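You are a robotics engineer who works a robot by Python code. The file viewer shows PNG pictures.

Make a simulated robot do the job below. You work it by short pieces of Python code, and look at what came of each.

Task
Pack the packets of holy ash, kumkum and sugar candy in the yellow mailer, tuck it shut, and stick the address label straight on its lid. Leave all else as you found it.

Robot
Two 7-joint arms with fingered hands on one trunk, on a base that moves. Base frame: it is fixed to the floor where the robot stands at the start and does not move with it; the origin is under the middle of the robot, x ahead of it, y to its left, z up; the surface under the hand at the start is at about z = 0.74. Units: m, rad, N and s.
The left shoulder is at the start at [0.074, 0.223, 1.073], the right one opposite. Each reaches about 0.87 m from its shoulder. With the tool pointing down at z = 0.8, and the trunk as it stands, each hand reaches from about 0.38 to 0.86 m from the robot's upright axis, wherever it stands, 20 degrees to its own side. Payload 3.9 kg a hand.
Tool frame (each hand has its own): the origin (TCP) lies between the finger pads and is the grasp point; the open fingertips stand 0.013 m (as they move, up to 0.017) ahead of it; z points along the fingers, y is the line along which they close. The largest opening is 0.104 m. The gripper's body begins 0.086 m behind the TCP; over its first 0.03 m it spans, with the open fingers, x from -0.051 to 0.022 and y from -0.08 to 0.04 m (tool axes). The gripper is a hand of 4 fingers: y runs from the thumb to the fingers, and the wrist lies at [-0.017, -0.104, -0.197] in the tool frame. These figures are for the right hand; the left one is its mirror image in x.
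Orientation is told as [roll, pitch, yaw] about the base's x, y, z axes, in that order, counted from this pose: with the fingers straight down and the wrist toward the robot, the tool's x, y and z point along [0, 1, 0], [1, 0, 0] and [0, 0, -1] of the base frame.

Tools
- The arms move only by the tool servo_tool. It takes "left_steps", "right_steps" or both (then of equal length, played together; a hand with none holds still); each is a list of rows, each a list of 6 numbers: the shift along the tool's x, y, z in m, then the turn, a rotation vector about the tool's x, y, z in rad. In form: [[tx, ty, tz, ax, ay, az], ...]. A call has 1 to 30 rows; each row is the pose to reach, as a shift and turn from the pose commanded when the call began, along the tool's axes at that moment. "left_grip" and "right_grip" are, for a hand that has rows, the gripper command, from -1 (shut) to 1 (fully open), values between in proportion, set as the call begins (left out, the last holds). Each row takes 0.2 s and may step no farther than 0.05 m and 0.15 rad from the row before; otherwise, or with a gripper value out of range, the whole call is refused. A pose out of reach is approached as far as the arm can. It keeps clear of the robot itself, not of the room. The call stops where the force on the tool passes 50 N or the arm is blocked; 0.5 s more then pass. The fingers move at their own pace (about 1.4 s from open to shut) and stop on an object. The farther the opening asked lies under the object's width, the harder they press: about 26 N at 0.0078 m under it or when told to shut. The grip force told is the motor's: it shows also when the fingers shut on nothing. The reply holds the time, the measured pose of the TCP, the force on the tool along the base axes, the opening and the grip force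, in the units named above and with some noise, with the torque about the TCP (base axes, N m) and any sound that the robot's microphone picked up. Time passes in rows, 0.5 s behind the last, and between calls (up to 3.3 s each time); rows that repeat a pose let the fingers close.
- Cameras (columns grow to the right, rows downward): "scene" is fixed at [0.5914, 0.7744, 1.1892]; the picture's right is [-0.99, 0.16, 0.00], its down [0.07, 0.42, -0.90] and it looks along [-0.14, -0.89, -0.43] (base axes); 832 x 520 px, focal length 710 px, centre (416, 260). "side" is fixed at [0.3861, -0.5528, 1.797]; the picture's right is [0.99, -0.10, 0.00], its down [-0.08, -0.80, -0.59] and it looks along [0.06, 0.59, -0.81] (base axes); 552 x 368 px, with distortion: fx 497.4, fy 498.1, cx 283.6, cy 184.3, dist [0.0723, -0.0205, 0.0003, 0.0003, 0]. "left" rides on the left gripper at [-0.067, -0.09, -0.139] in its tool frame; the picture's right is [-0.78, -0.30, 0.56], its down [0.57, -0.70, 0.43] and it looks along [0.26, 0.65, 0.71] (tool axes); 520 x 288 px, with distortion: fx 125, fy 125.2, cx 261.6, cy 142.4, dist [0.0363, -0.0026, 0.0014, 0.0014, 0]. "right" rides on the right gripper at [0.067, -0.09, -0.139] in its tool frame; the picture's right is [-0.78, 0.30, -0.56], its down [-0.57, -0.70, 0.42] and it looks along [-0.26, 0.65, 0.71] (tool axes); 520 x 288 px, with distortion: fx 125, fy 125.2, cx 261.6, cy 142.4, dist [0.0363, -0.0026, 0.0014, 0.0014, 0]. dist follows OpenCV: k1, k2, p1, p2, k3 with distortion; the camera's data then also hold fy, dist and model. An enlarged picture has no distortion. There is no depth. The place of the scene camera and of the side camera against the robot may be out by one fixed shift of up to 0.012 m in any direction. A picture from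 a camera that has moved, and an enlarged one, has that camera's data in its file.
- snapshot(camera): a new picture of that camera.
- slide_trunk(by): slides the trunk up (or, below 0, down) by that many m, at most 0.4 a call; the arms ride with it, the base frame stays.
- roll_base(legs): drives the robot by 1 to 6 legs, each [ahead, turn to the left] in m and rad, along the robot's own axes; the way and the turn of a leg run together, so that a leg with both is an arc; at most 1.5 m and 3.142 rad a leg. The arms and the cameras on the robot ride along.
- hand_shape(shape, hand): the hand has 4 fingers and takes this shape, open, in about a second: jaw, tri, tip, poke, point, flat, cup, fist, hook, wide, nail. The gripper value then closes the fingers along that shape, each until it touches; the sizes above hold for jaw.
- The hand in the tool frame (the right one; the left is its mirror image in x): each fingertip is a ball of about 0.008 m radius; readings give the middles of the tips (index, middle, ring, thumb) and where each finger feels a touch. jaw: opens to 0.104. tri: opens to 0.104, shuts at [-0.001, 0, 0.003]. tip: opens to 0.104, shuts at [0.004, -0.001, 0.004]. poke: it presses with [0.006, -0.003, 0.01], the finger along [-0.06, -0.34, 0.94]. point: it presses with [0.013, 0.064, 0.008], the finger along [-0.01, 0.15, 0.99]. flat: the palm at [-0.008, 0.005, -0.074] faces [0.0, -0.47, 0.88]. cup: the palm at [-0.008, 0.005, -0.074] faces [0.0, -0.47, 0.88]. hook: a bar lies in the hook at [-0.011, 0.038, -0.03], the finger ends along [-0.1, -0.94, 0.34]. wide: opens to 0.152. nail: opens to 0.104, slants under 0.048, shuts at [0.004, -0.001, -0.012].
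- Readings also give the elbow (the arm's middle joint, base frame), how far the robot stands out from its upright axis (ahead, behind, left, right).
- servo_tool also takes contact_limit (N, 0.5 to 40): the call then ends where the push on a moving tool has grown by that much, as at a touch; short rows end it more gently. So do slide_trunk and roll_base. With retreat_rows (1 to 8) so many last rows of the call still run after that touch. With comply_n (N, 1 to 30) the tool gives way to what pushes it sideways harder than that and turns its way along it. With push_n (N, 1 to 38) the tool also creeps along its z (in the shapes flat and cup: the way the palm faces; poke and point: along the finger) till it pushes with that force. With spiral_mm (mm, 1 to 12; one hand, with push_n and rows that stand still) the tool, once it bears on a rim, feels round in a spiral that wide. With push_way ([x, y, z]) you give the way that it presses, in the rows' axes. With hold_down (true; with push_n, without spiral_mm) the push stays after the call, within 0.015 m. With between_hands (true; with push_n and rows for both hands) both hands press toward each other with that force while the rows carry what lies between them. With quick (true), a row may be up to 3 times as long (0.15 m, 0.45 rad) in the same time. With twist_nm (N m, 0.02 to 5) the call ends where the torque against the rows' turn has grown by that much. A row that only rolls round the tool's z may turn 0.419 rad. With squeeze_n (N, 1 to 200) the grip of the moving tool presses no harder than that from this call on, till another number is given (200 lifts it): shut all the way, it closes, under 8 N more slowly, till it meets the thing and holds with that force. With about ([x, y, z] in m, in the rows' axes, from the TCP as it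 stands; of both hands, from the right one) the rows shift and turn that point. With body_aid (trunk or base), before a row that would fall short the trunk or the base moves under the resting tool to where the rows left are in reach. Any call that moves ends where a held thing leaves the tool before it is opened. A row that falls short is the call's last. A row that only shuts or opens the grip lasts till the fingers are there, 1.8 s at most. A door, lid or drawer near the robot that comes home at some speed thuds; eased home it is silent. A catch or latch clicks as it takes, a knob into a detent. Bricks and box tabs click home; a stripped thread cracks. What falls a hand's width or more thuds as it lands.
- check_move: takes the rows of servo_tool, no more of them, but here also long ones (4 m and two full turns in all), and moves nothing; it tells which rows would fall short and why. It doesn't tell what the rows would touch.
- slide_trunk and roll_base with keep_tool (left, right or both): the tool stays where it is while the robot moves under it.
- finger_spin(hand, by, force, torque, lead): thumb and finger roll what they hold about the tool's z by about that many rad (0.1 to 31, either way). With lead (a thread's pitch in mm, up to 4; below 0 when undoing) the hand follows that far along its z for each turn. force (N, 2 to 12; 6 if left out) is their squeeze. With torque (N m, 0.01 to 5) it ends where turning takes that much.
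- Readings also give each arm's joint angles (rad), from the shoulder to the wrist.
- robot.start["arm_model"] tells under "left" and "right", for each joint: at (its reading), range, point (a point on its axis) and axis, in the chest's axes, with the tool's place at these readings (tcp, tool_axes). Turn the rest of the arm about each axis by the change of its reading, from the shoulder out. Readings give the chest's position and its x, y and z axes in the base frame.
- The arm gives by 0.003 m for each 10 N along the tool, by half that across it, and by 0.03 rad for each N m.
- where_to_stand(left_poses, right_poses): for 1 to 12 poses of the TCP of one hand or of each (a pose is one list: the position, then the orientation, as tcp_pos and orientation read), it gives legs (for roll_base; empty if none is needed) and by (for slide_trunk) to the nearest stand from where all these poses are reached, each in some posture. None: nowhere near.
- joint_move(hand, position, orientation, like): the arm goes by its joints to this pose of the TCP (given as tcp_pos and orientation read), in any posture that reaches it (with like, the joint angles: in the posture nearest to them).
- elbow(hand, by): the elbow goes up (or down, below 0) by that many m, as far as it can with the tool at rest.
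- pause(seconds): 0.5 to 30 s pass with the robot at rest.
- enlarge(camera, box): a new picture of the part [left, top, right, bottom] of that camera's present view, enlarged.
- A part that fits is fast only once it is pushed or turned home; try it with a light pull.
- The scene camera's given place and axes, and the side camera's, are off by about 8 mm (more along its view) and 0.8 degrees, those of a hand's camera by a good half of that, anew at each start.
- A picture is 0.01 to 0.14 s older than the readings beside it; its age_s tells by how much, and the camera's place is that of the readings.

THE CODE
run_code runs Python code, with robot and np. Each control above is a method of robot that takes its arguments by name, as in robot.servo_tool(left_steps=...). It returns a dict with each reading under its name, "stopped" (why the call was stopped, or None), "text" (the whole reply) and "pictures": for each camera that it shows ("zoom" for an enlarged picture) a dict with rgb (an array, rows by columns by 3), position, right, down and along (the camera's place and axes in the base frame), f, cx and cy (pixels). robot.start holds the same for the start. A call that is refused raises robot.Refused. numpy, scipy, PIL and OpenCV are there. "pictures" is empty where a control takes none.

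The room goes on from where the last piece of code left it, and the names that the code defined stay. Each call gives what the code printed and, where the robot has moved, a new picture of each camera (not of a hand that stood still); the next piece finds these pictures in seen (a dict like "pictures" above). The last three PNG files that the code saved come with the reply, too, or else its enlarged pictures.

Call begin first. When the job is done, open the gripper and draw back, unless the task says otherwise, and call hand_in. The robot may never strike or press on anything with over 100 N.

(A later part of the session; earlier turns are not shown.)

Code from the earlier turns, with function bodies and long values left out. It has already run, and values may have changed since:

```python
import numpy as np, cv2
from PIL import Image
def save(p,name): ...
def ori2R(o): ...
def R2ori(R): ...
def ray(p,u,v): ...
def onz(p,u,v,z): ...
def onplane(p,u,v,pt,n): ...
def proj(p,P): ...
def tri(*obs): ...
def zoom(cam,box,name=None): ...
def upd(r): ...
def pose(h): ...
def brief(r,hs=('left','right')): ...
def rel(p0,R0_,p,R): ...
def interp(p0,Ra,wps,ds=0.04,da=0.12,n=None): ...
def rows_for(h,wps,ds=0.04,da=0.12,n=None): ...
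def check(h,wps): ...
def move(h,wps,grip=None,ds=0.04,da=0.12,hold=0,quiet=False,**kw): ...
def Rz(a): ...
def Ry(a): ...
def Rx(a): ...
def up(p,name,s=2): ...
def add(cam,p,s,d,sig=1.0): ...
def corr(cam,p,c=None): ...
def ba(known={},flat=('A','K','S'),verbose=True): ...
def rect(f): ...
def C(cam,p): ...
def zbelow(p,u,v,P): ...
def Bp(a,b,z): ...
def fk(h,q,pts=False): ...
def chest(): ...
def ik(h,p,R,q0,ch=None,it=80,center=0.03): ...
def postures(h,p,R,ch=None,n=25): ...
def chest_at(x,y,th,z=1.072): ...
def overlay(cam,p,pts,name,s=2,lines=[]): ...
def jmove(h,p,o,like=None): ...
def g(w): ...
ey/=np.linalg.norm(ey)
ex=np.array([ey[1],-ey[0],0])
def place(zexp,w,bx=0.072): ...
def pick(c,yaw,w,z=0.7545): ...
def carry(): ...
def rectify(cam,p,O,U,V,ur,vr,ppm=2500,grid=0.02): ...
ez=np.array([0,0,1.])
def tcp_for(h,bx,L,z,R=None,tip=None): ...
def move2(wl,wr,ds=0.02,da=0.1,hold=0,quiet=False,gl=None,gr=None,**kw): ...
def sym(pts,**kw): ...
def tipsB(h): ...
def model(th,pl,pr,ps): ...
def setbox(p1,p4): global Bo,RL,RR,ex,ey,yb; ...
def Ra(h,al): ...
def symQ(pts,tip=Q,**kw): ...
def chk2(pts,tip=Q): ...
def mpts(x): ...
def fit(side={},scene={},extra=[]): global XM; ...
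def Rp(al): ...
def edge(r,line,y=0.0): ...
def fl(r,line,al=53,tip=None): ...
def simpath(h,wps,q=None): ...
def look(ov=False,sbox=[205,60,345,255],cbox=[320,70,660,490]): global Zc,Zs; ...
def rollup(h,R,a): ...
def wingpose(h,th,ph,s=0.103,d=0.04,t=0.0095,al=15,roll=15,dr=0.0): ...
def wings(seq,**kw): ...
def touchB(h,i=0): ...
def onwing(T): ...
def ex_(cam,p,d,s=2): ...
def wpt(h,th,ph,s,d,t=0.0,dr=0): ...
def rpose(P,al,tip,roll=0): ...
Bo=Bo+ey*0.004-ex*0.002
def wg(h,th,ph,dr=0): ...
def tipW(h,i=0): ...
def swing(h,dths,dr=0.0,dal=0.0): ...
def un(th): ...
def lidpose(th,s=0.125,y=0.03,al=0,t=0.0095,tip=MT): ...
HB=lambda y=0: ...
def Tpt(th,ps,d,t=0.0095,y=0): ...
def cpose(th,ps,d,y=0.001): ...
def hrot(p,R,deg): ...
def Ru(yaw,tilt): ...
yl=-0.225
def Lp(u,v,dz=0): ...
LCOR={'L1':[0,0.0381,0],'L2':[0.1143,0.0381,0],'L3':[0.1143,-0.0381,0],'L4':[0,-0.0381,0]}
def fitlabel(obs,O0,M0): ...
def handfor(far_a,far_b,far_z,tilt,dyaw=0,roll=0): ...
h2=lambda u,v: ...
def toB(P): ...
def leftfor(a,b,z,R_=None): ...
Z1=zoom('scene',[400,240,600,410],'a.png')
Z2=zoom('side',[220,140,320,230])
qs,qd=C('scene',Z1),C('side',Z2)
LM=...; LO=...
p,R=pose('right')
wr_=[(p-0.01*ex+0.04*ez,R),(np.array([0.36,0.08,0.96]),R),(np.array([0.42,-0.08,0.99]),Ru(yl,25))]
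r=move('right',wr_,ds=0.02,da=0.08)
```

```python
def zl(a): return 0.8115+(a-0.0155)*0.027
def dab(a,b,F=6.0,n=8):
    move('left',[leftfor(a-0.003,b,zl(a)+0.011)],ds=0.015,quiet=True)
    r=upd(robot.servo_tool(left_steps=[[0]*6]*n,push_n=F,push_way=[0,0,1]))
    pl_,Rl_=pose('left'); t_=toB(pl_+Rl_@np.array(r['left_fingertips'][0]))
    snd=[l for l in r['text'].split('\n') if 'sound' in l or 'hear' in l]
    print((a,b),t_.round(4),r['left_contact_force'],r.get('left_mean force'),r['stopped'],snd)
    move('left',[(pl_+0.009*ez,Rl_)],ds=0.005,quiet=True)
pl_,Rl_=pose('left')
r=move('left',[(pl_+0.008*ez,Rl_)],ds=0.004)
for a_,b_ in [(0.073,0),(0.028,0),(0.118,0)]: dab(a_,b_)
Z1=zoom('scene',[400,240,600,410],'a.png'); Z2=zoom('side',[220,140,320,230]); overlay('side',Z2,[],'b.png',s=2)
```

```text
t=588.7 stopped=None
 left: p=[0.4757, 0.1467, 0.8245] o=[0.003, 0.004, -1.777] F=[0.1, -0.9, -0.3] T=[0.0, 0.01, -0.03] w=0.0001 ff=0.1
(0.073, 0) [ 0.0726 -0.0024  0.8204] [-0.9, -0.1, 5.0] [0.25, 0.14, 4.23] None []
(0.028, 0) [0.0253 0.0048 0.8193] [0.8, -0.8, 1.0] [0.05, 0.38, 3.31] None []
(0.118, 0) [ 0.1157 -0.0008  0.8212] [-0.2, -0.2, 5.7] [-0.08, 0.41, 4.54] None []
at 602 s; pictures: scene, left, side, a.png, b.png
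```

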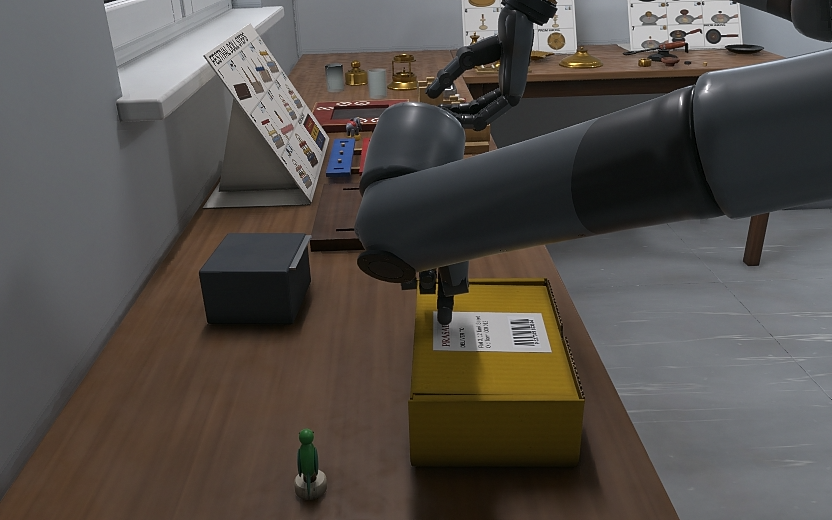

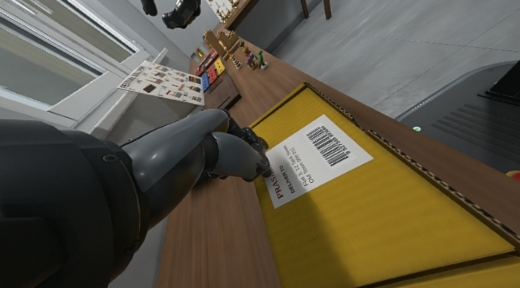

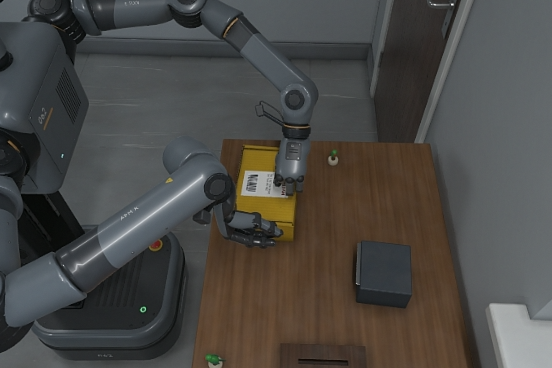

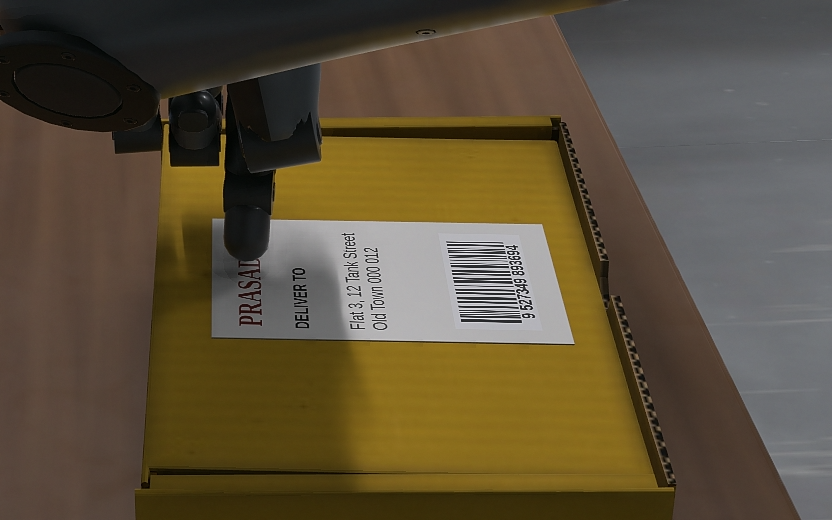

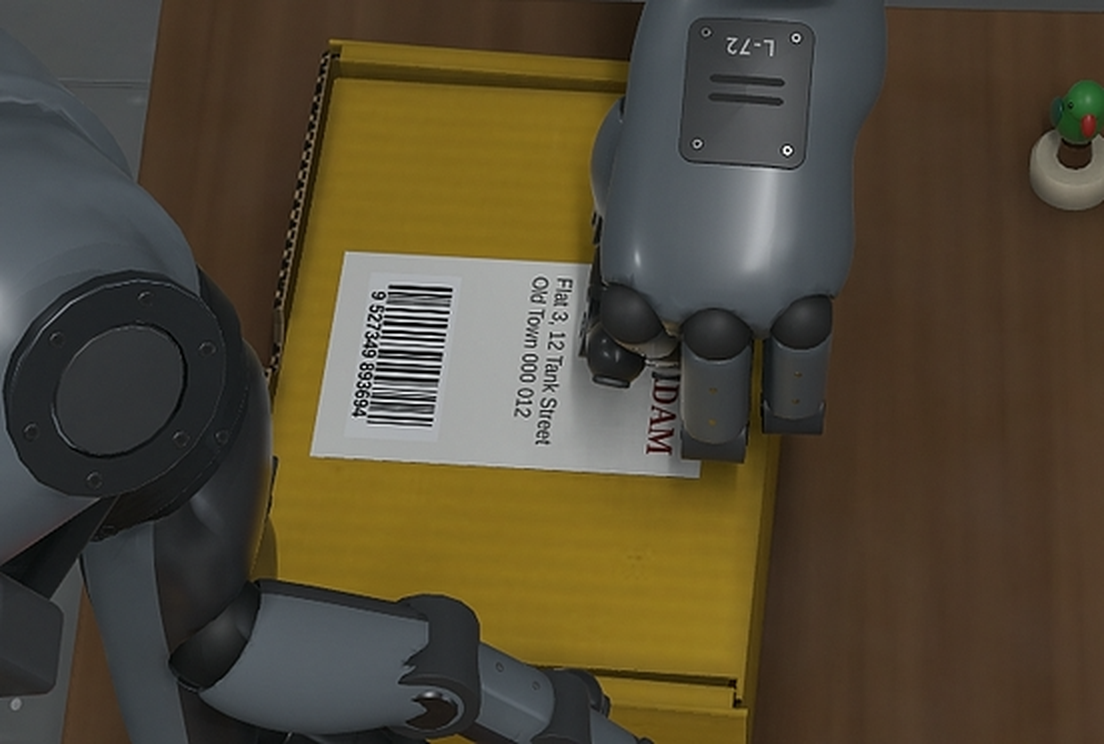

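```python
pts_=[(a_,0.026) for a_ in (0.118,0.096,0.073,0.05,0.028)]+[(0.05,0.0),(0.096,0.0)]+[(a_,-0.028) for a_ in (0.118,0.096,0.073,0.05,0.028)]+[(0.028,0.0),(0.073,0.0)]
for a_,b_ in pts_: dab(a_,b_,F=6.5,n=9)
Z1=zoom('scene',[400,240,600,410],'a.png'); Z2=zoom('side',[220,140,320,230]); overlay('side',Z2,[],'b.png',s=2)
```

```text
(0.118, 0.026) [0.1169 0.0255 0.8214] [-0.9, 3.0, 8.0] [0.08, 0.88, 5.32] None []
(0.096, 0.026) [0.0947 0.0254 0.8217] [1.6, -0.1, 3.4] [0.15, 1.23, 4.9] None []
(0.073, 0.026) [0.0734 0.0246 0.8202] [2.2, -0.4, 7.0] [-0.05, 0.89, 5.44] None []
(0.05, 0.026) [0.0477 0.0253 0.8187] [1.8, 3.7, 10.4] [0.27, 1.21, 5.76] None []
(0.028, 0.026) [0.0275 0.0268 0.8181] [-0.2, -2.3, 5.8] [0.12, 1.04, 5.01] None []
(0.05, 0.0) [ 0.0483 -0.0025  0.8193] [0.6, 0.6, 7.0] [0.34, 1.1, 5.26] None []
(0.096, 0.0) [0.0973 0.0042 0.8216] [0.7, -0.9, 1.8] [-0.33, 0.5, 4.4] None []
(0.118, -0.028) [ 0.1166 -0.0264  0.8229] [1.3, 4.0, 10.1] [0.41, 1.13, 5.16] None []
(0.096, -0.028) [ 0.0925 -0.0272  0.8206] [0.4, -2.0, 5.1] [0.44, 0.49, 5.07] None []
(0.073, -0.028) [ 0.0704 -0.0302  0.82  ] [1.1, 0.6, 7.1] [-0.1, 1.03, 5.24] None []
(0.05, -0.028) [ 0.049  -0.0294  0.8203] [0.2, 3.1, 6.2] [0.17, 0.99, 5.21] None []
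(0.028, -0.028) [ 0.0273 -0.0266  0.8196] [0.9, 3.1, 8.6] [-0.23, 0.95, 5.5] None []
(0.028, 0.0) [0.025  0.0007 0.8197] [0.9, 3.0, 8.0] [0.11, 0.92, 5.19] None []
(0.073, 0.0) [0.0715 0.0002 0.8204] [-0.1, 0.3, 6.0] [-0.05, 0.77, 5.33] None []
at 660 s; pictures: scene, left, side, a.png, b.png
```

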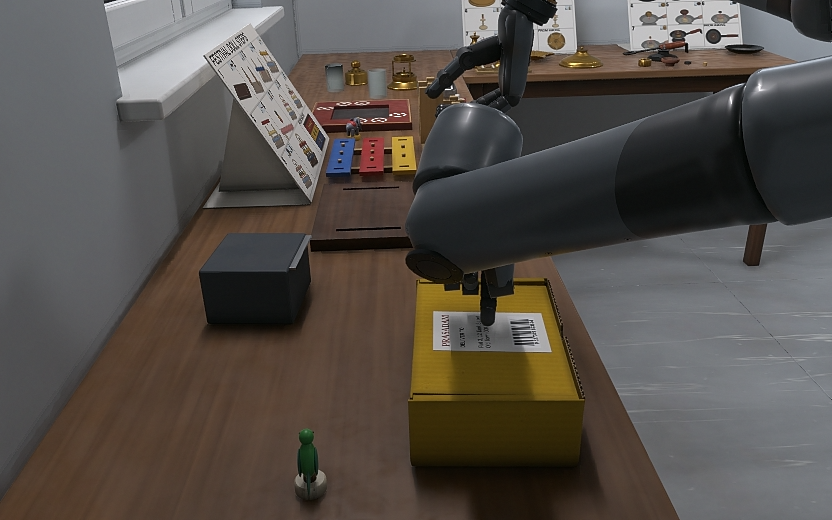

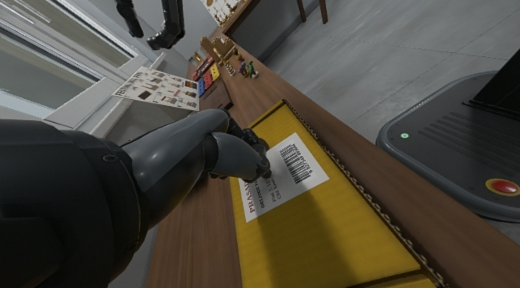

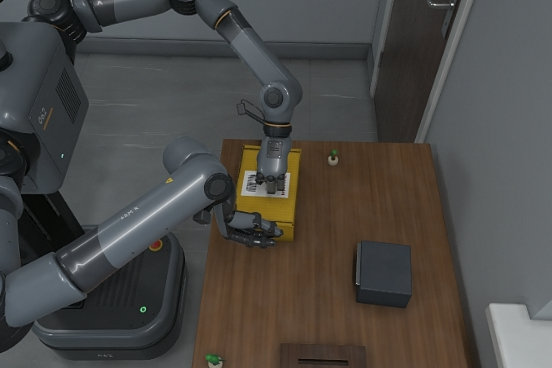

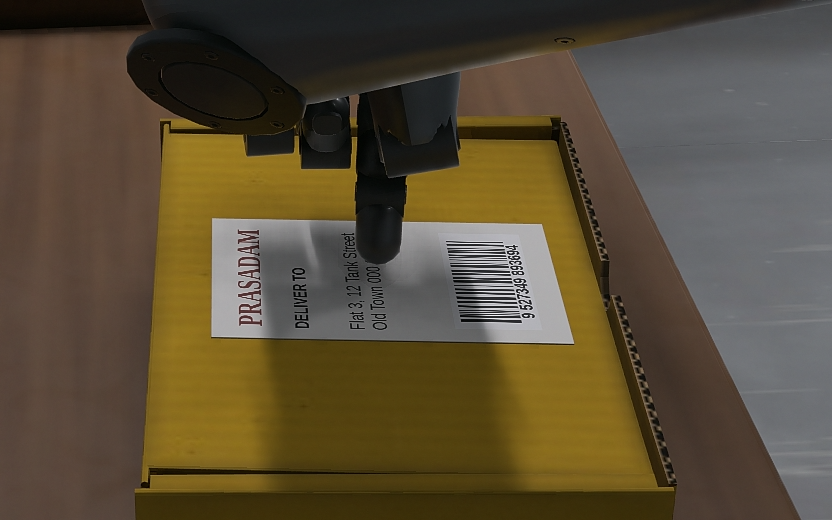

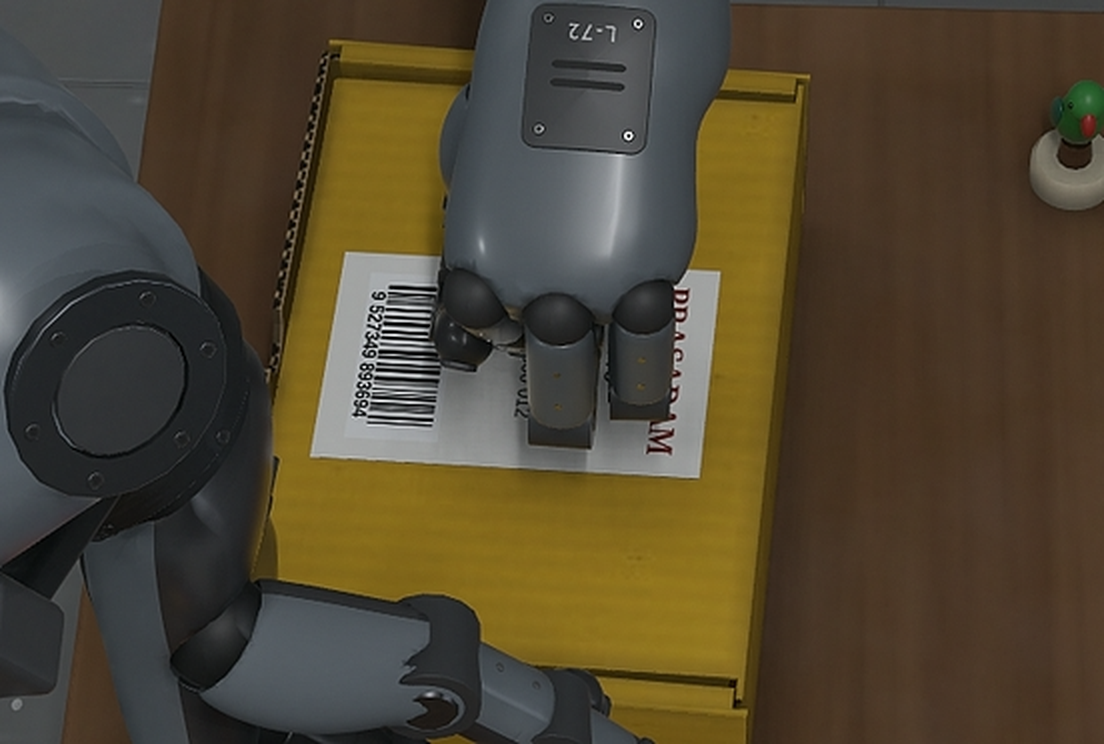

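```python
Zb4=Z1
r=move('left',[leftfor(0.067,0,zl(0.07)+0.011)],ds=0.01,quiet=True)
rows_=[[0]*6]*6+[[0.001*i,0,0,0,0,0] for i in range(1,9)]+[[0.008,0,0,0,0,0]]*2
r=upd(robot.servo_tool(left_steps=rows_,push_n=3.0,push_way=[0,0,1])); brief(r,('left',)); print(r.get('left_mean force'))
pl_,Rl_=pose('left'); print(toB(pl_+Rl_@np.array(r['left_fingertips'][0])))
r=move('left',[(pl_+0.012*ez,Rl_)],ds=0.005,quiet=True)
Z1=zoom('scene',[400,240,600,410],'a.png'); Z2=zoom('side',[220,140,320,230]); overlay('side',Z2,[],'b.png',s=2)
Image.fromarray(np.clip(128+2*(Z1['rgb'].astype(int)-Zb4['rgb'].astype(int)),0,255).astype(np.uint8)).save('c.png')
```

```text
t=664.8 stopped=None
 left: p=[0.4294, 0.1545, 0.8177] o=[0.002, 0.0, -1.769] F=[-0.5, 0.2, 0.7] T=[0.0, -0.02, 0.0] w=0.0001 ff=0.2
[-0.14, 1.18, 3.64]
[ 0.0761 -0.0011  0.8214]
at 666 s; pictures: scene, left, side, a.png, b.png, c.png
```

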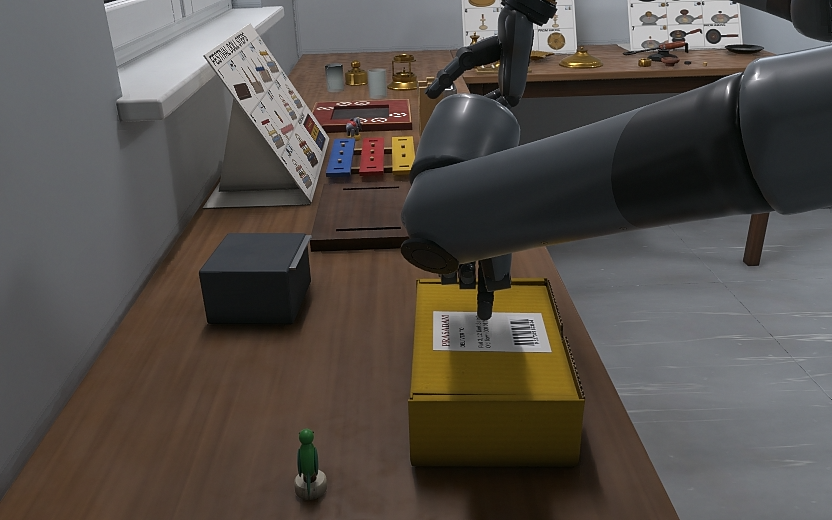

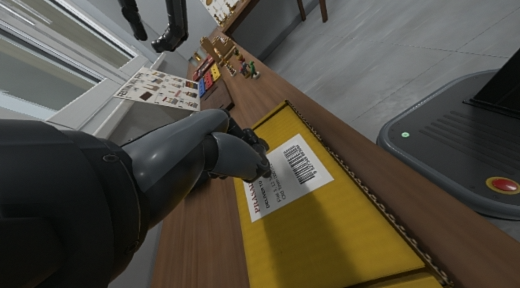

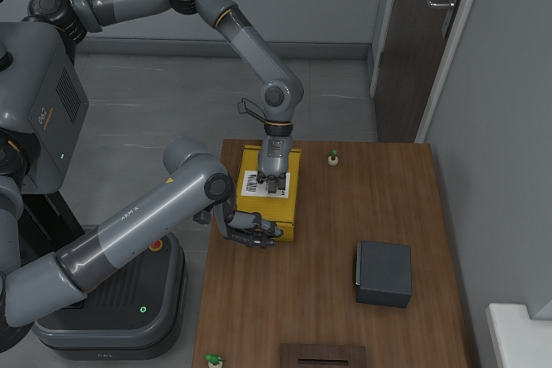

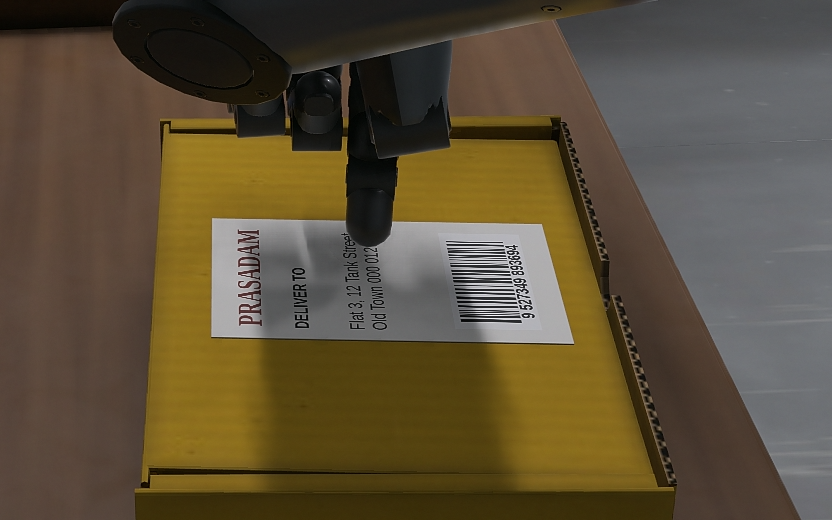

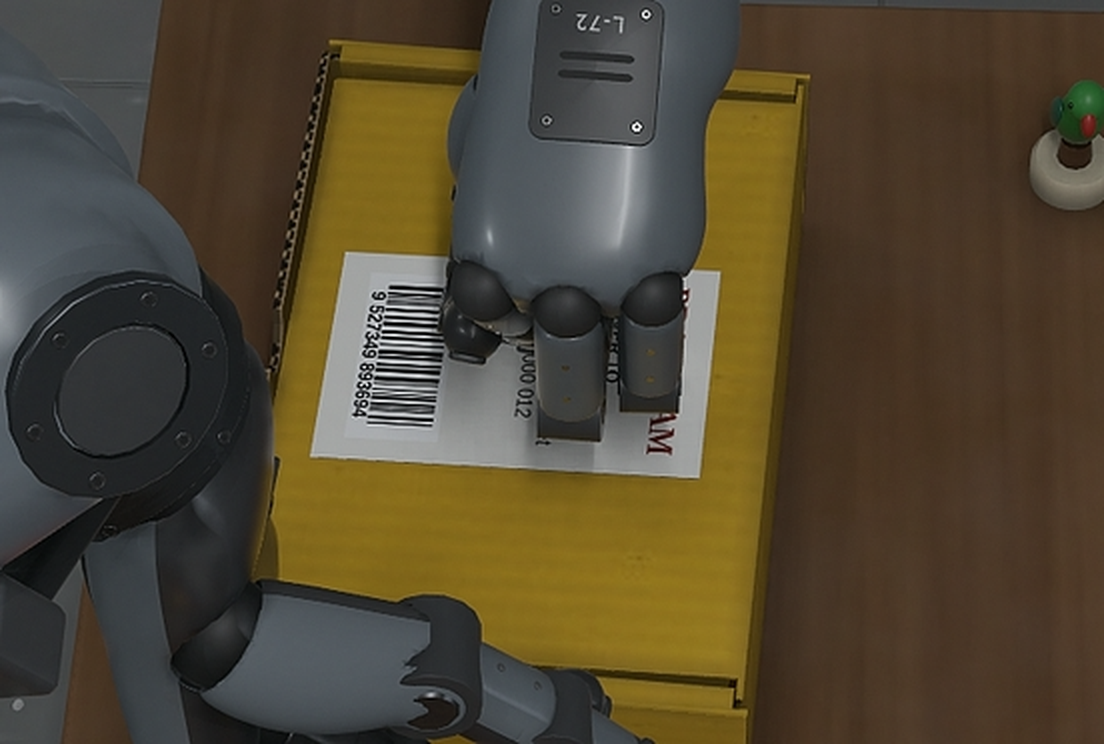

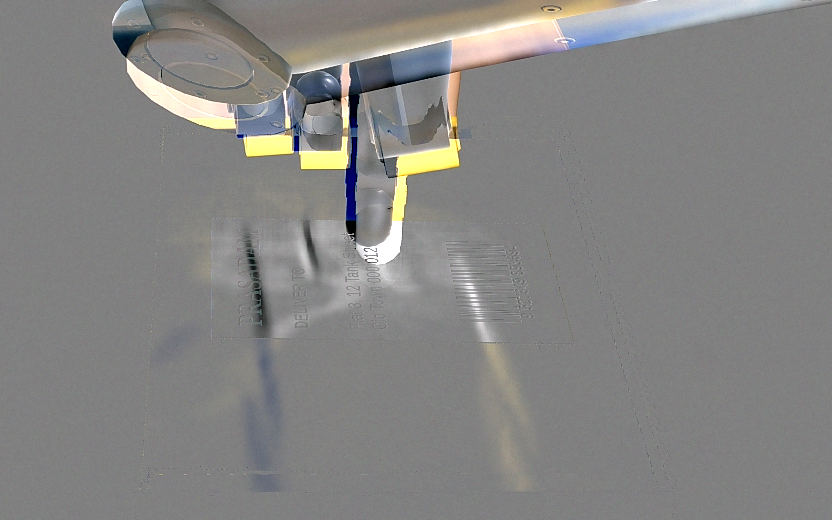

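```python
def stroke(a0,a1,b,F=4.0):
    move('left',[leftfor(a0-0.003,b,zl(a0)+0.018)],ds=0.015,quiet=True)
    move('left',[leftfor(a0-0.003,b,zl(a0)+0.011)],ds=0.007,quiet=True)
    n=22
    rows_=[[0]*6]*6+[[(a1-a0)*i/n,0,-(zl(a1)-zl(a0))*i/n,0,0,0] for i in range(1,n+1)]
    rows_+= [rows_[-1]]*2
    r=upd(robot.servo_tool(left_steps=rows_,push_n=F,push_way=[0,0,1]))
    pl_,Rl_=pose('left'); print(toB(pl_+Rl_@np.array(r['left_fingertips'][0])).round(4),r['left_contact_force'],r.get('left_mean force'),r['stopped'])
    move('left',[(pl_+0.012*ez,Rl_)],ds=0.006,quiet=True)
stroke(0.024,0.122,0.0)
Z1=zoom('scene',[400,240,600,410],'a.png')
Image.fromarray(np.clip(128+2*(Z1['rgb'].astype(int)-Zb4['rgb'].astype(int)),0,255).astype(np.uint8)).save('c.png')
```

```text
[ 0.1194 -0.      0.8218] [-0.7, -1.3, 2.3] [-1.53, -0.06, 3.98] None
at 675 s; pictures: scene, left, side, a.png, c.png
```

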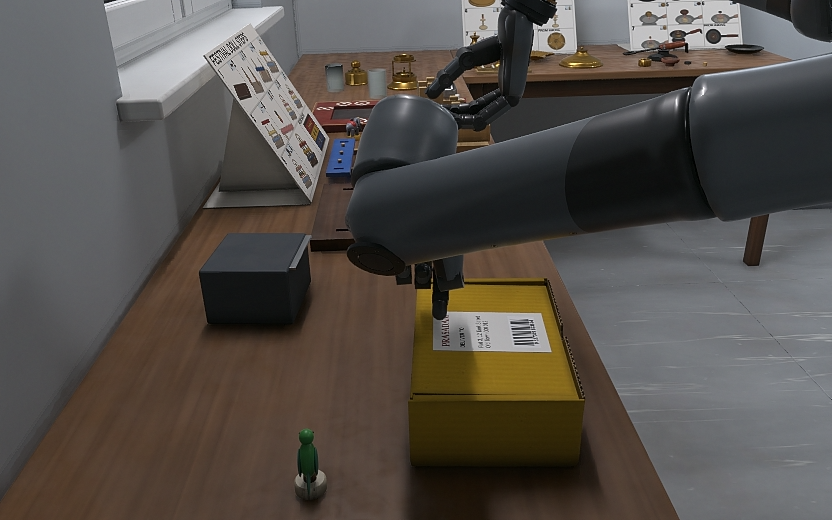

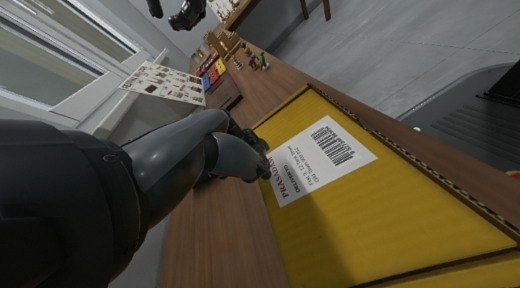

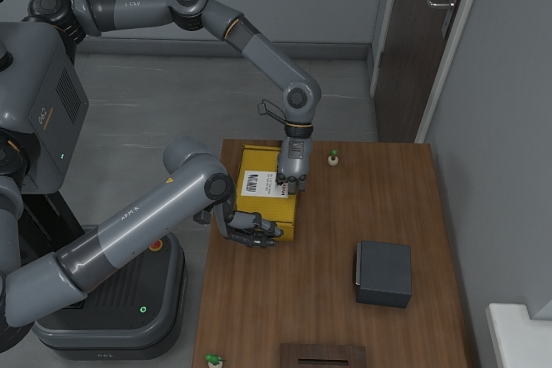

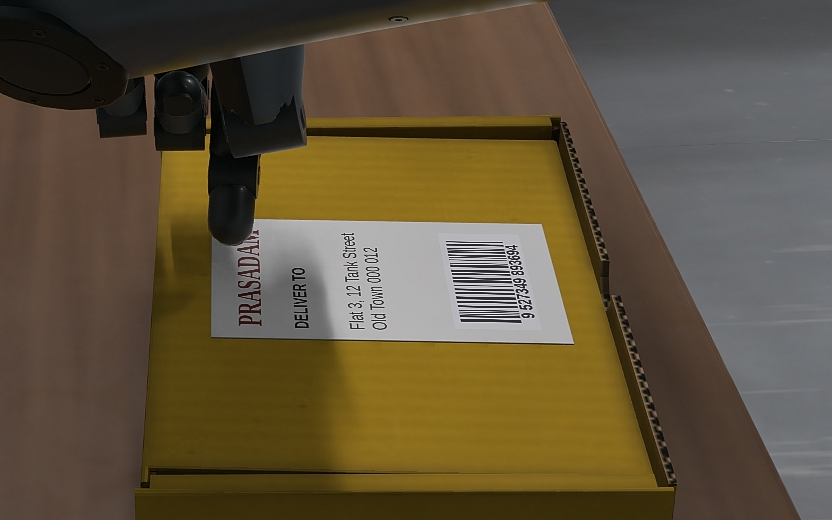

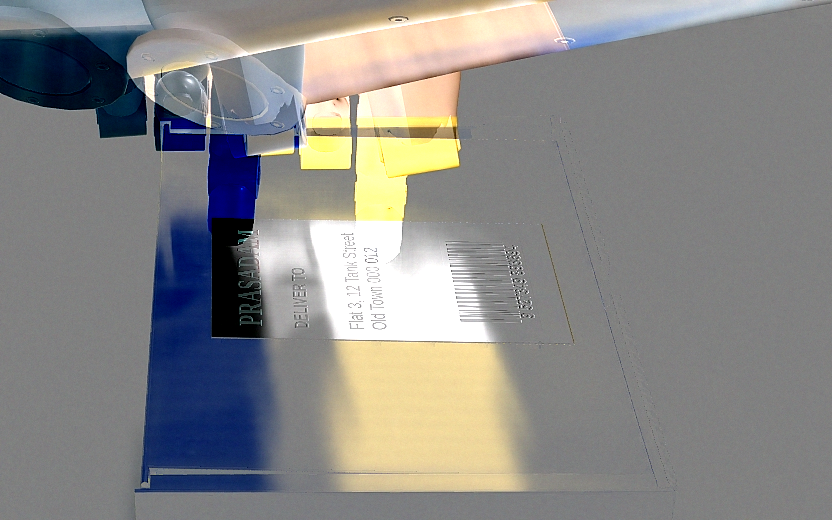

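```python
stroke(0.122,0.024,0.026)
stroke(0.122,0.024,-0.028)
pl_,Rl_=pose('left')
wl_=[(pl_+0.08*ez,Rl_),(np.array([0.40,0.32,0.98]),Rl_),(np.array([0.30,0.50,0.98]),Rl_)]
check('left',wl_)
r=move('left',wl_,ds=0.03)
r=upd(robot.hand_shape(shape='jaw',hand='left'))
p,R=pose('right')
wr_=[(np.array([0.36,-0.20,1.04]),R)]
check('right',wr_)
```

```text
[0.023  0.0247 0.8192] [0.8, -0.3, 4.3] [0.8, -0.2, 4.11] None
[ 0.0228 -0.0282  0.8196] [0.8, -0.5, 3.7] [1.32, -0.35, 4.1] None
every row is in reach
left fingertips at the last pose, as now bent (base frame): [[0.299, 0.52, 0.984], [0.311, 0.502, 1.023], [0.33, 0.501, 1.032], [0.278, 0.486, 1.022]]
t=697.8 stopped=None
 left: p=[0.2994, 0.501, 0.9779] o=[0.007, 0.0, -1.775] F=[-0.4, -0.6, -0.4] T=[0.0, 0.04, 0.0] w=0.0001 ff=0.1
every row is in reach
right fingertips at the last pose, as now bent (base frame): [[0.357, -0.208, 1.028], [0.36, -0.189, 1.027], [0.361, -0.169, 1.029], [0.368, -0.202, 1.052]]
at 699 s; pictures: scene, left, side
```

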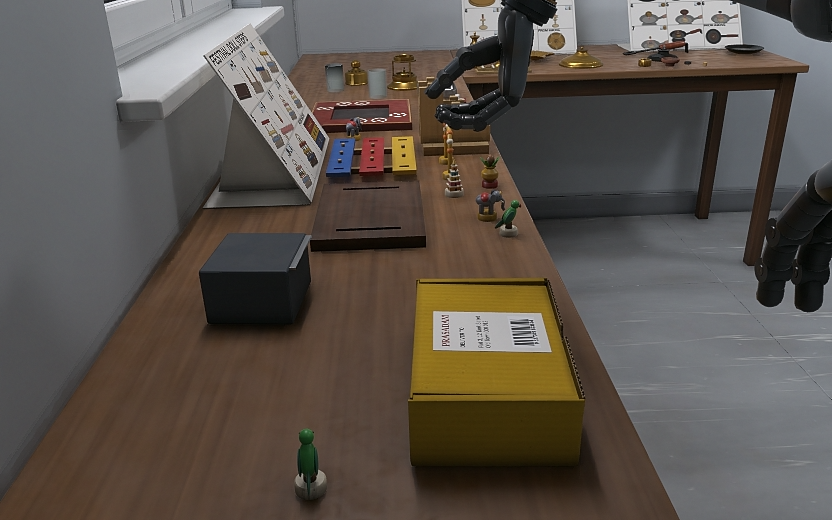

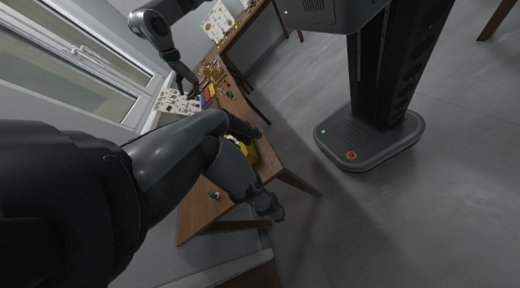

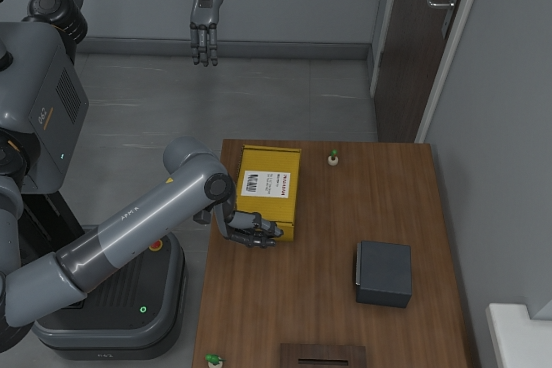

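```python
r=move('right',wr_,grip=1,ds=0.03,hold=4)
r=upd(robot.pause(seconds=8))
print(r['left_grip_width'],r['right_grip_width'],r['left_shape'],r['right_shape'])
Z1=zoom('scene',[390,260,610,480]); Z2=zoom('side',[210,130,330,250])
Ms=np.cos(0.027)*ex+np.sin(0.027)*ez
im1=rectify('scene',Z1,np.r_[Bo[:2],0.8108],Ms,ey,(-0.02,0.17),(0.13,-0.13),ppm=2500,grid=0.02)
im2=rectify('side',Z2,np.r_[Bo[:2],0.8108],Ms,ey,(-0.02,0.17),(0.13,-0.13),ppm=2500,grid=0.02)
Image.fromarray(np.concatenate([im1,im2],1)).save('a.png')
Image.fromarray(Z1['rgb']).save('b.png')
s0=robot.start['pictures']; n1=robot.snapshot(camera='scene')['pictures']['scene']; n2=robot.snapshot(camera='side')['pictures']['side']
top=np.concatenate([s0['scene']['rgb'],n1['rgb']],1)
bot=np.concatenate([cv2.resize(s0['side']['rgb'],(832,555)),cv2.resize(n2['rgb'],(832,555))],1)
Image.fromarray(np.concatenate([top,bot],0)).save('c.png')
```

```text
t=702.9 stopped=None
 right: p=[0.3587, -0.1995, 1.0413] o=[-0.009, 1.133, 2.91] F=[0.5, 0.1, -0.5] T=[0.0, 0.04, -0.01] w=0.0965 ff=0.1
0.096 0.0965 jaw jaw
at 713 s; pictures: scene, right, side, a.png, b.png, c.png
```

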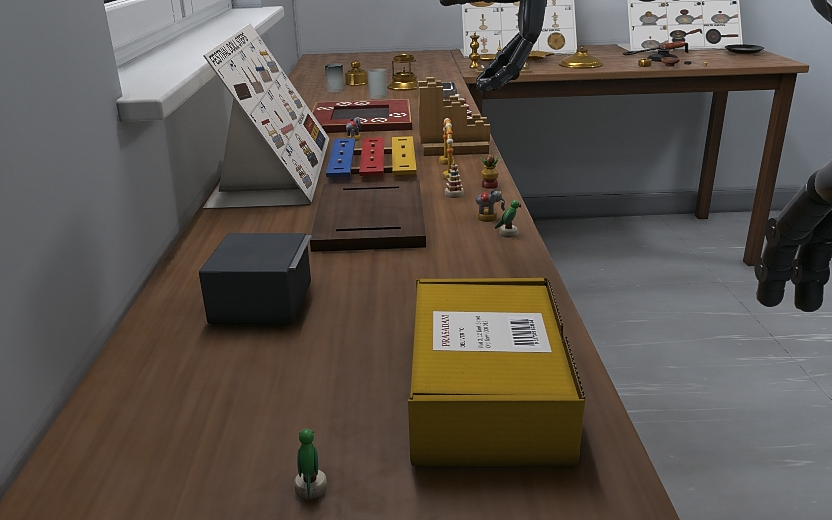

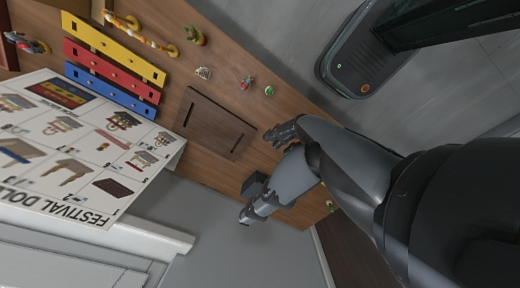

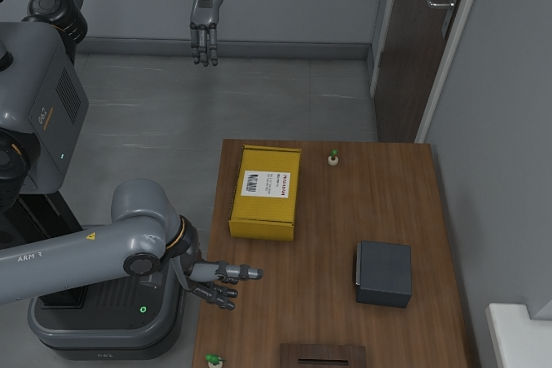

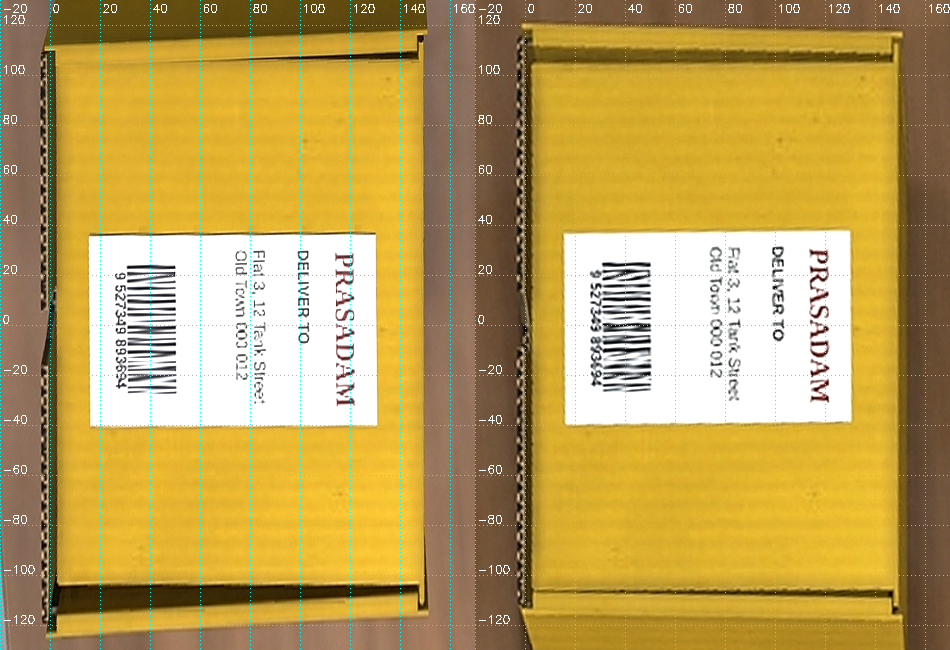

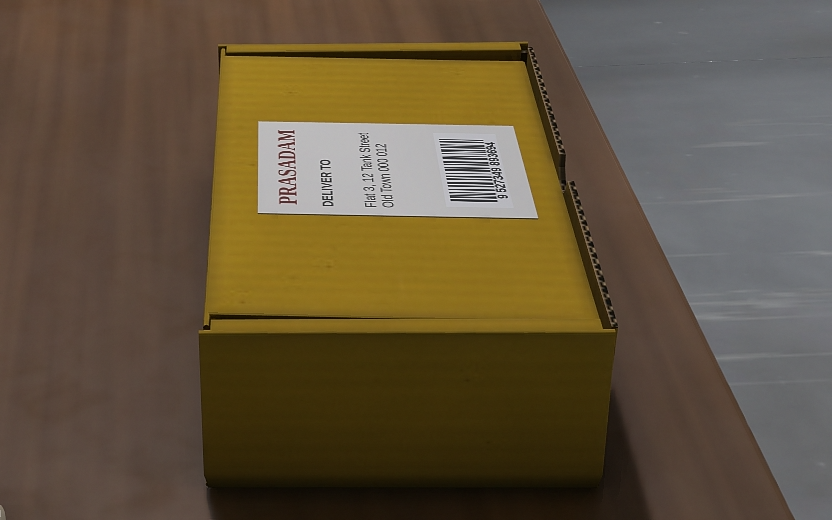

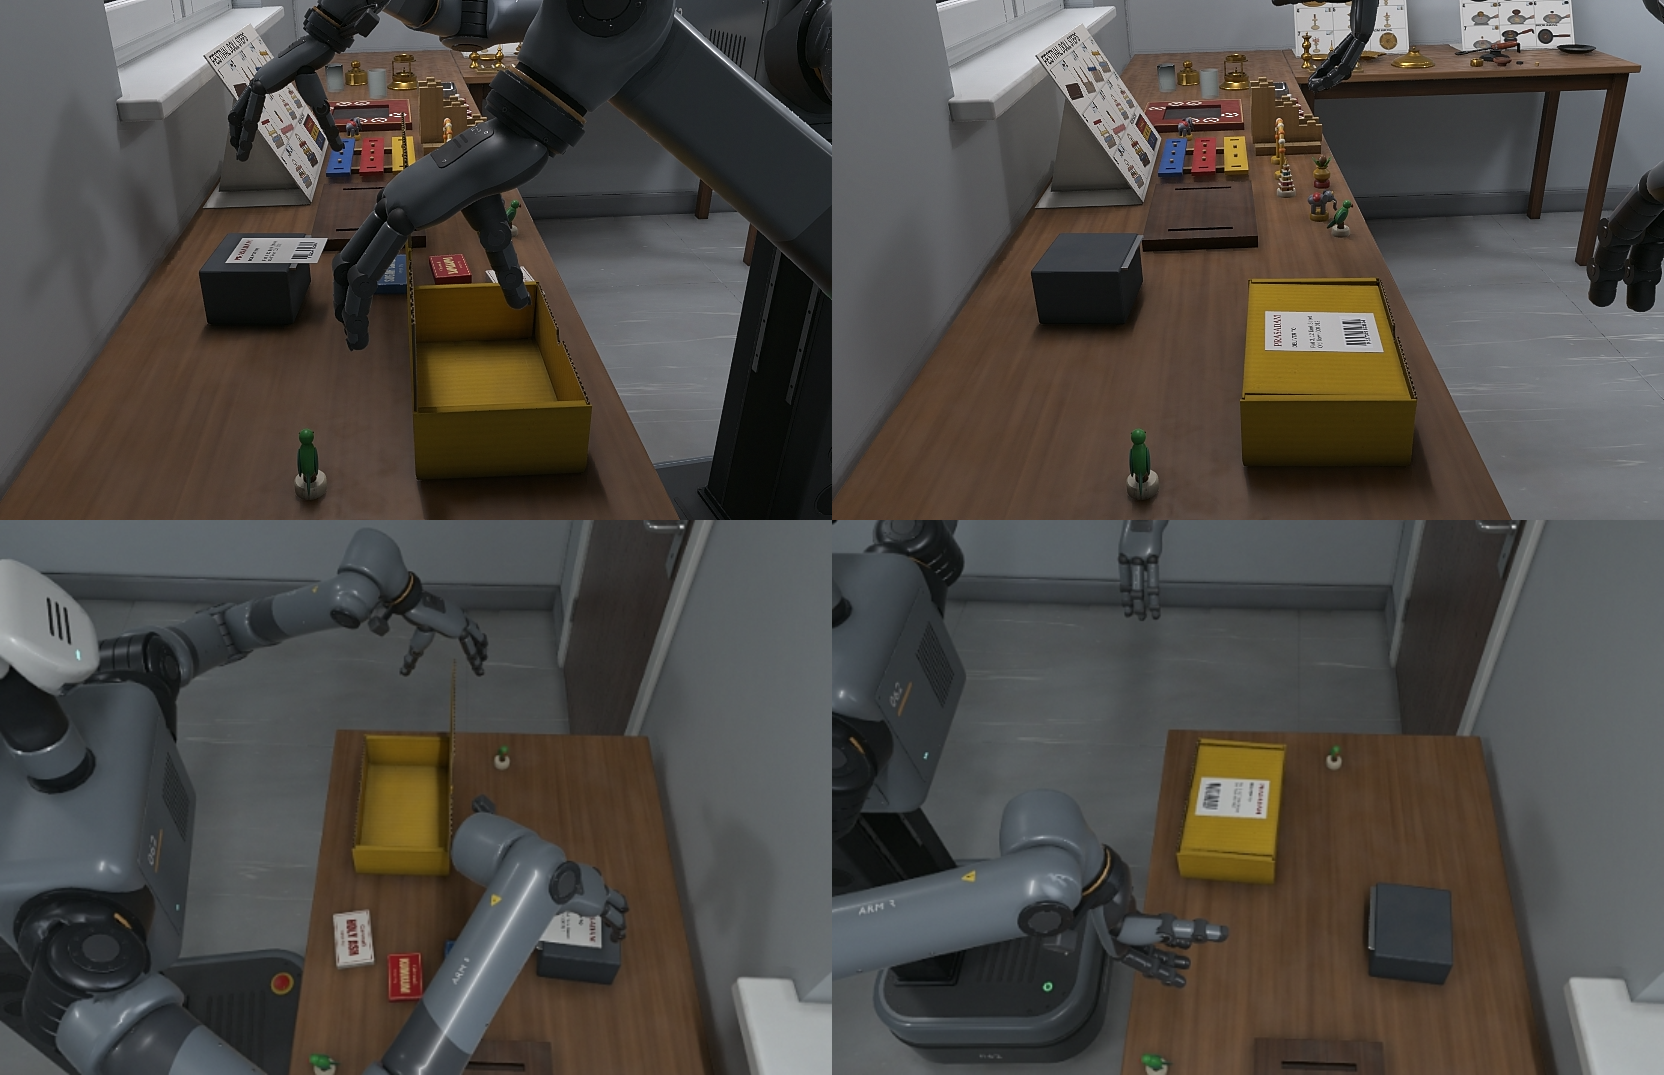

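Request:
hand_in()

```text
Handed in.
```

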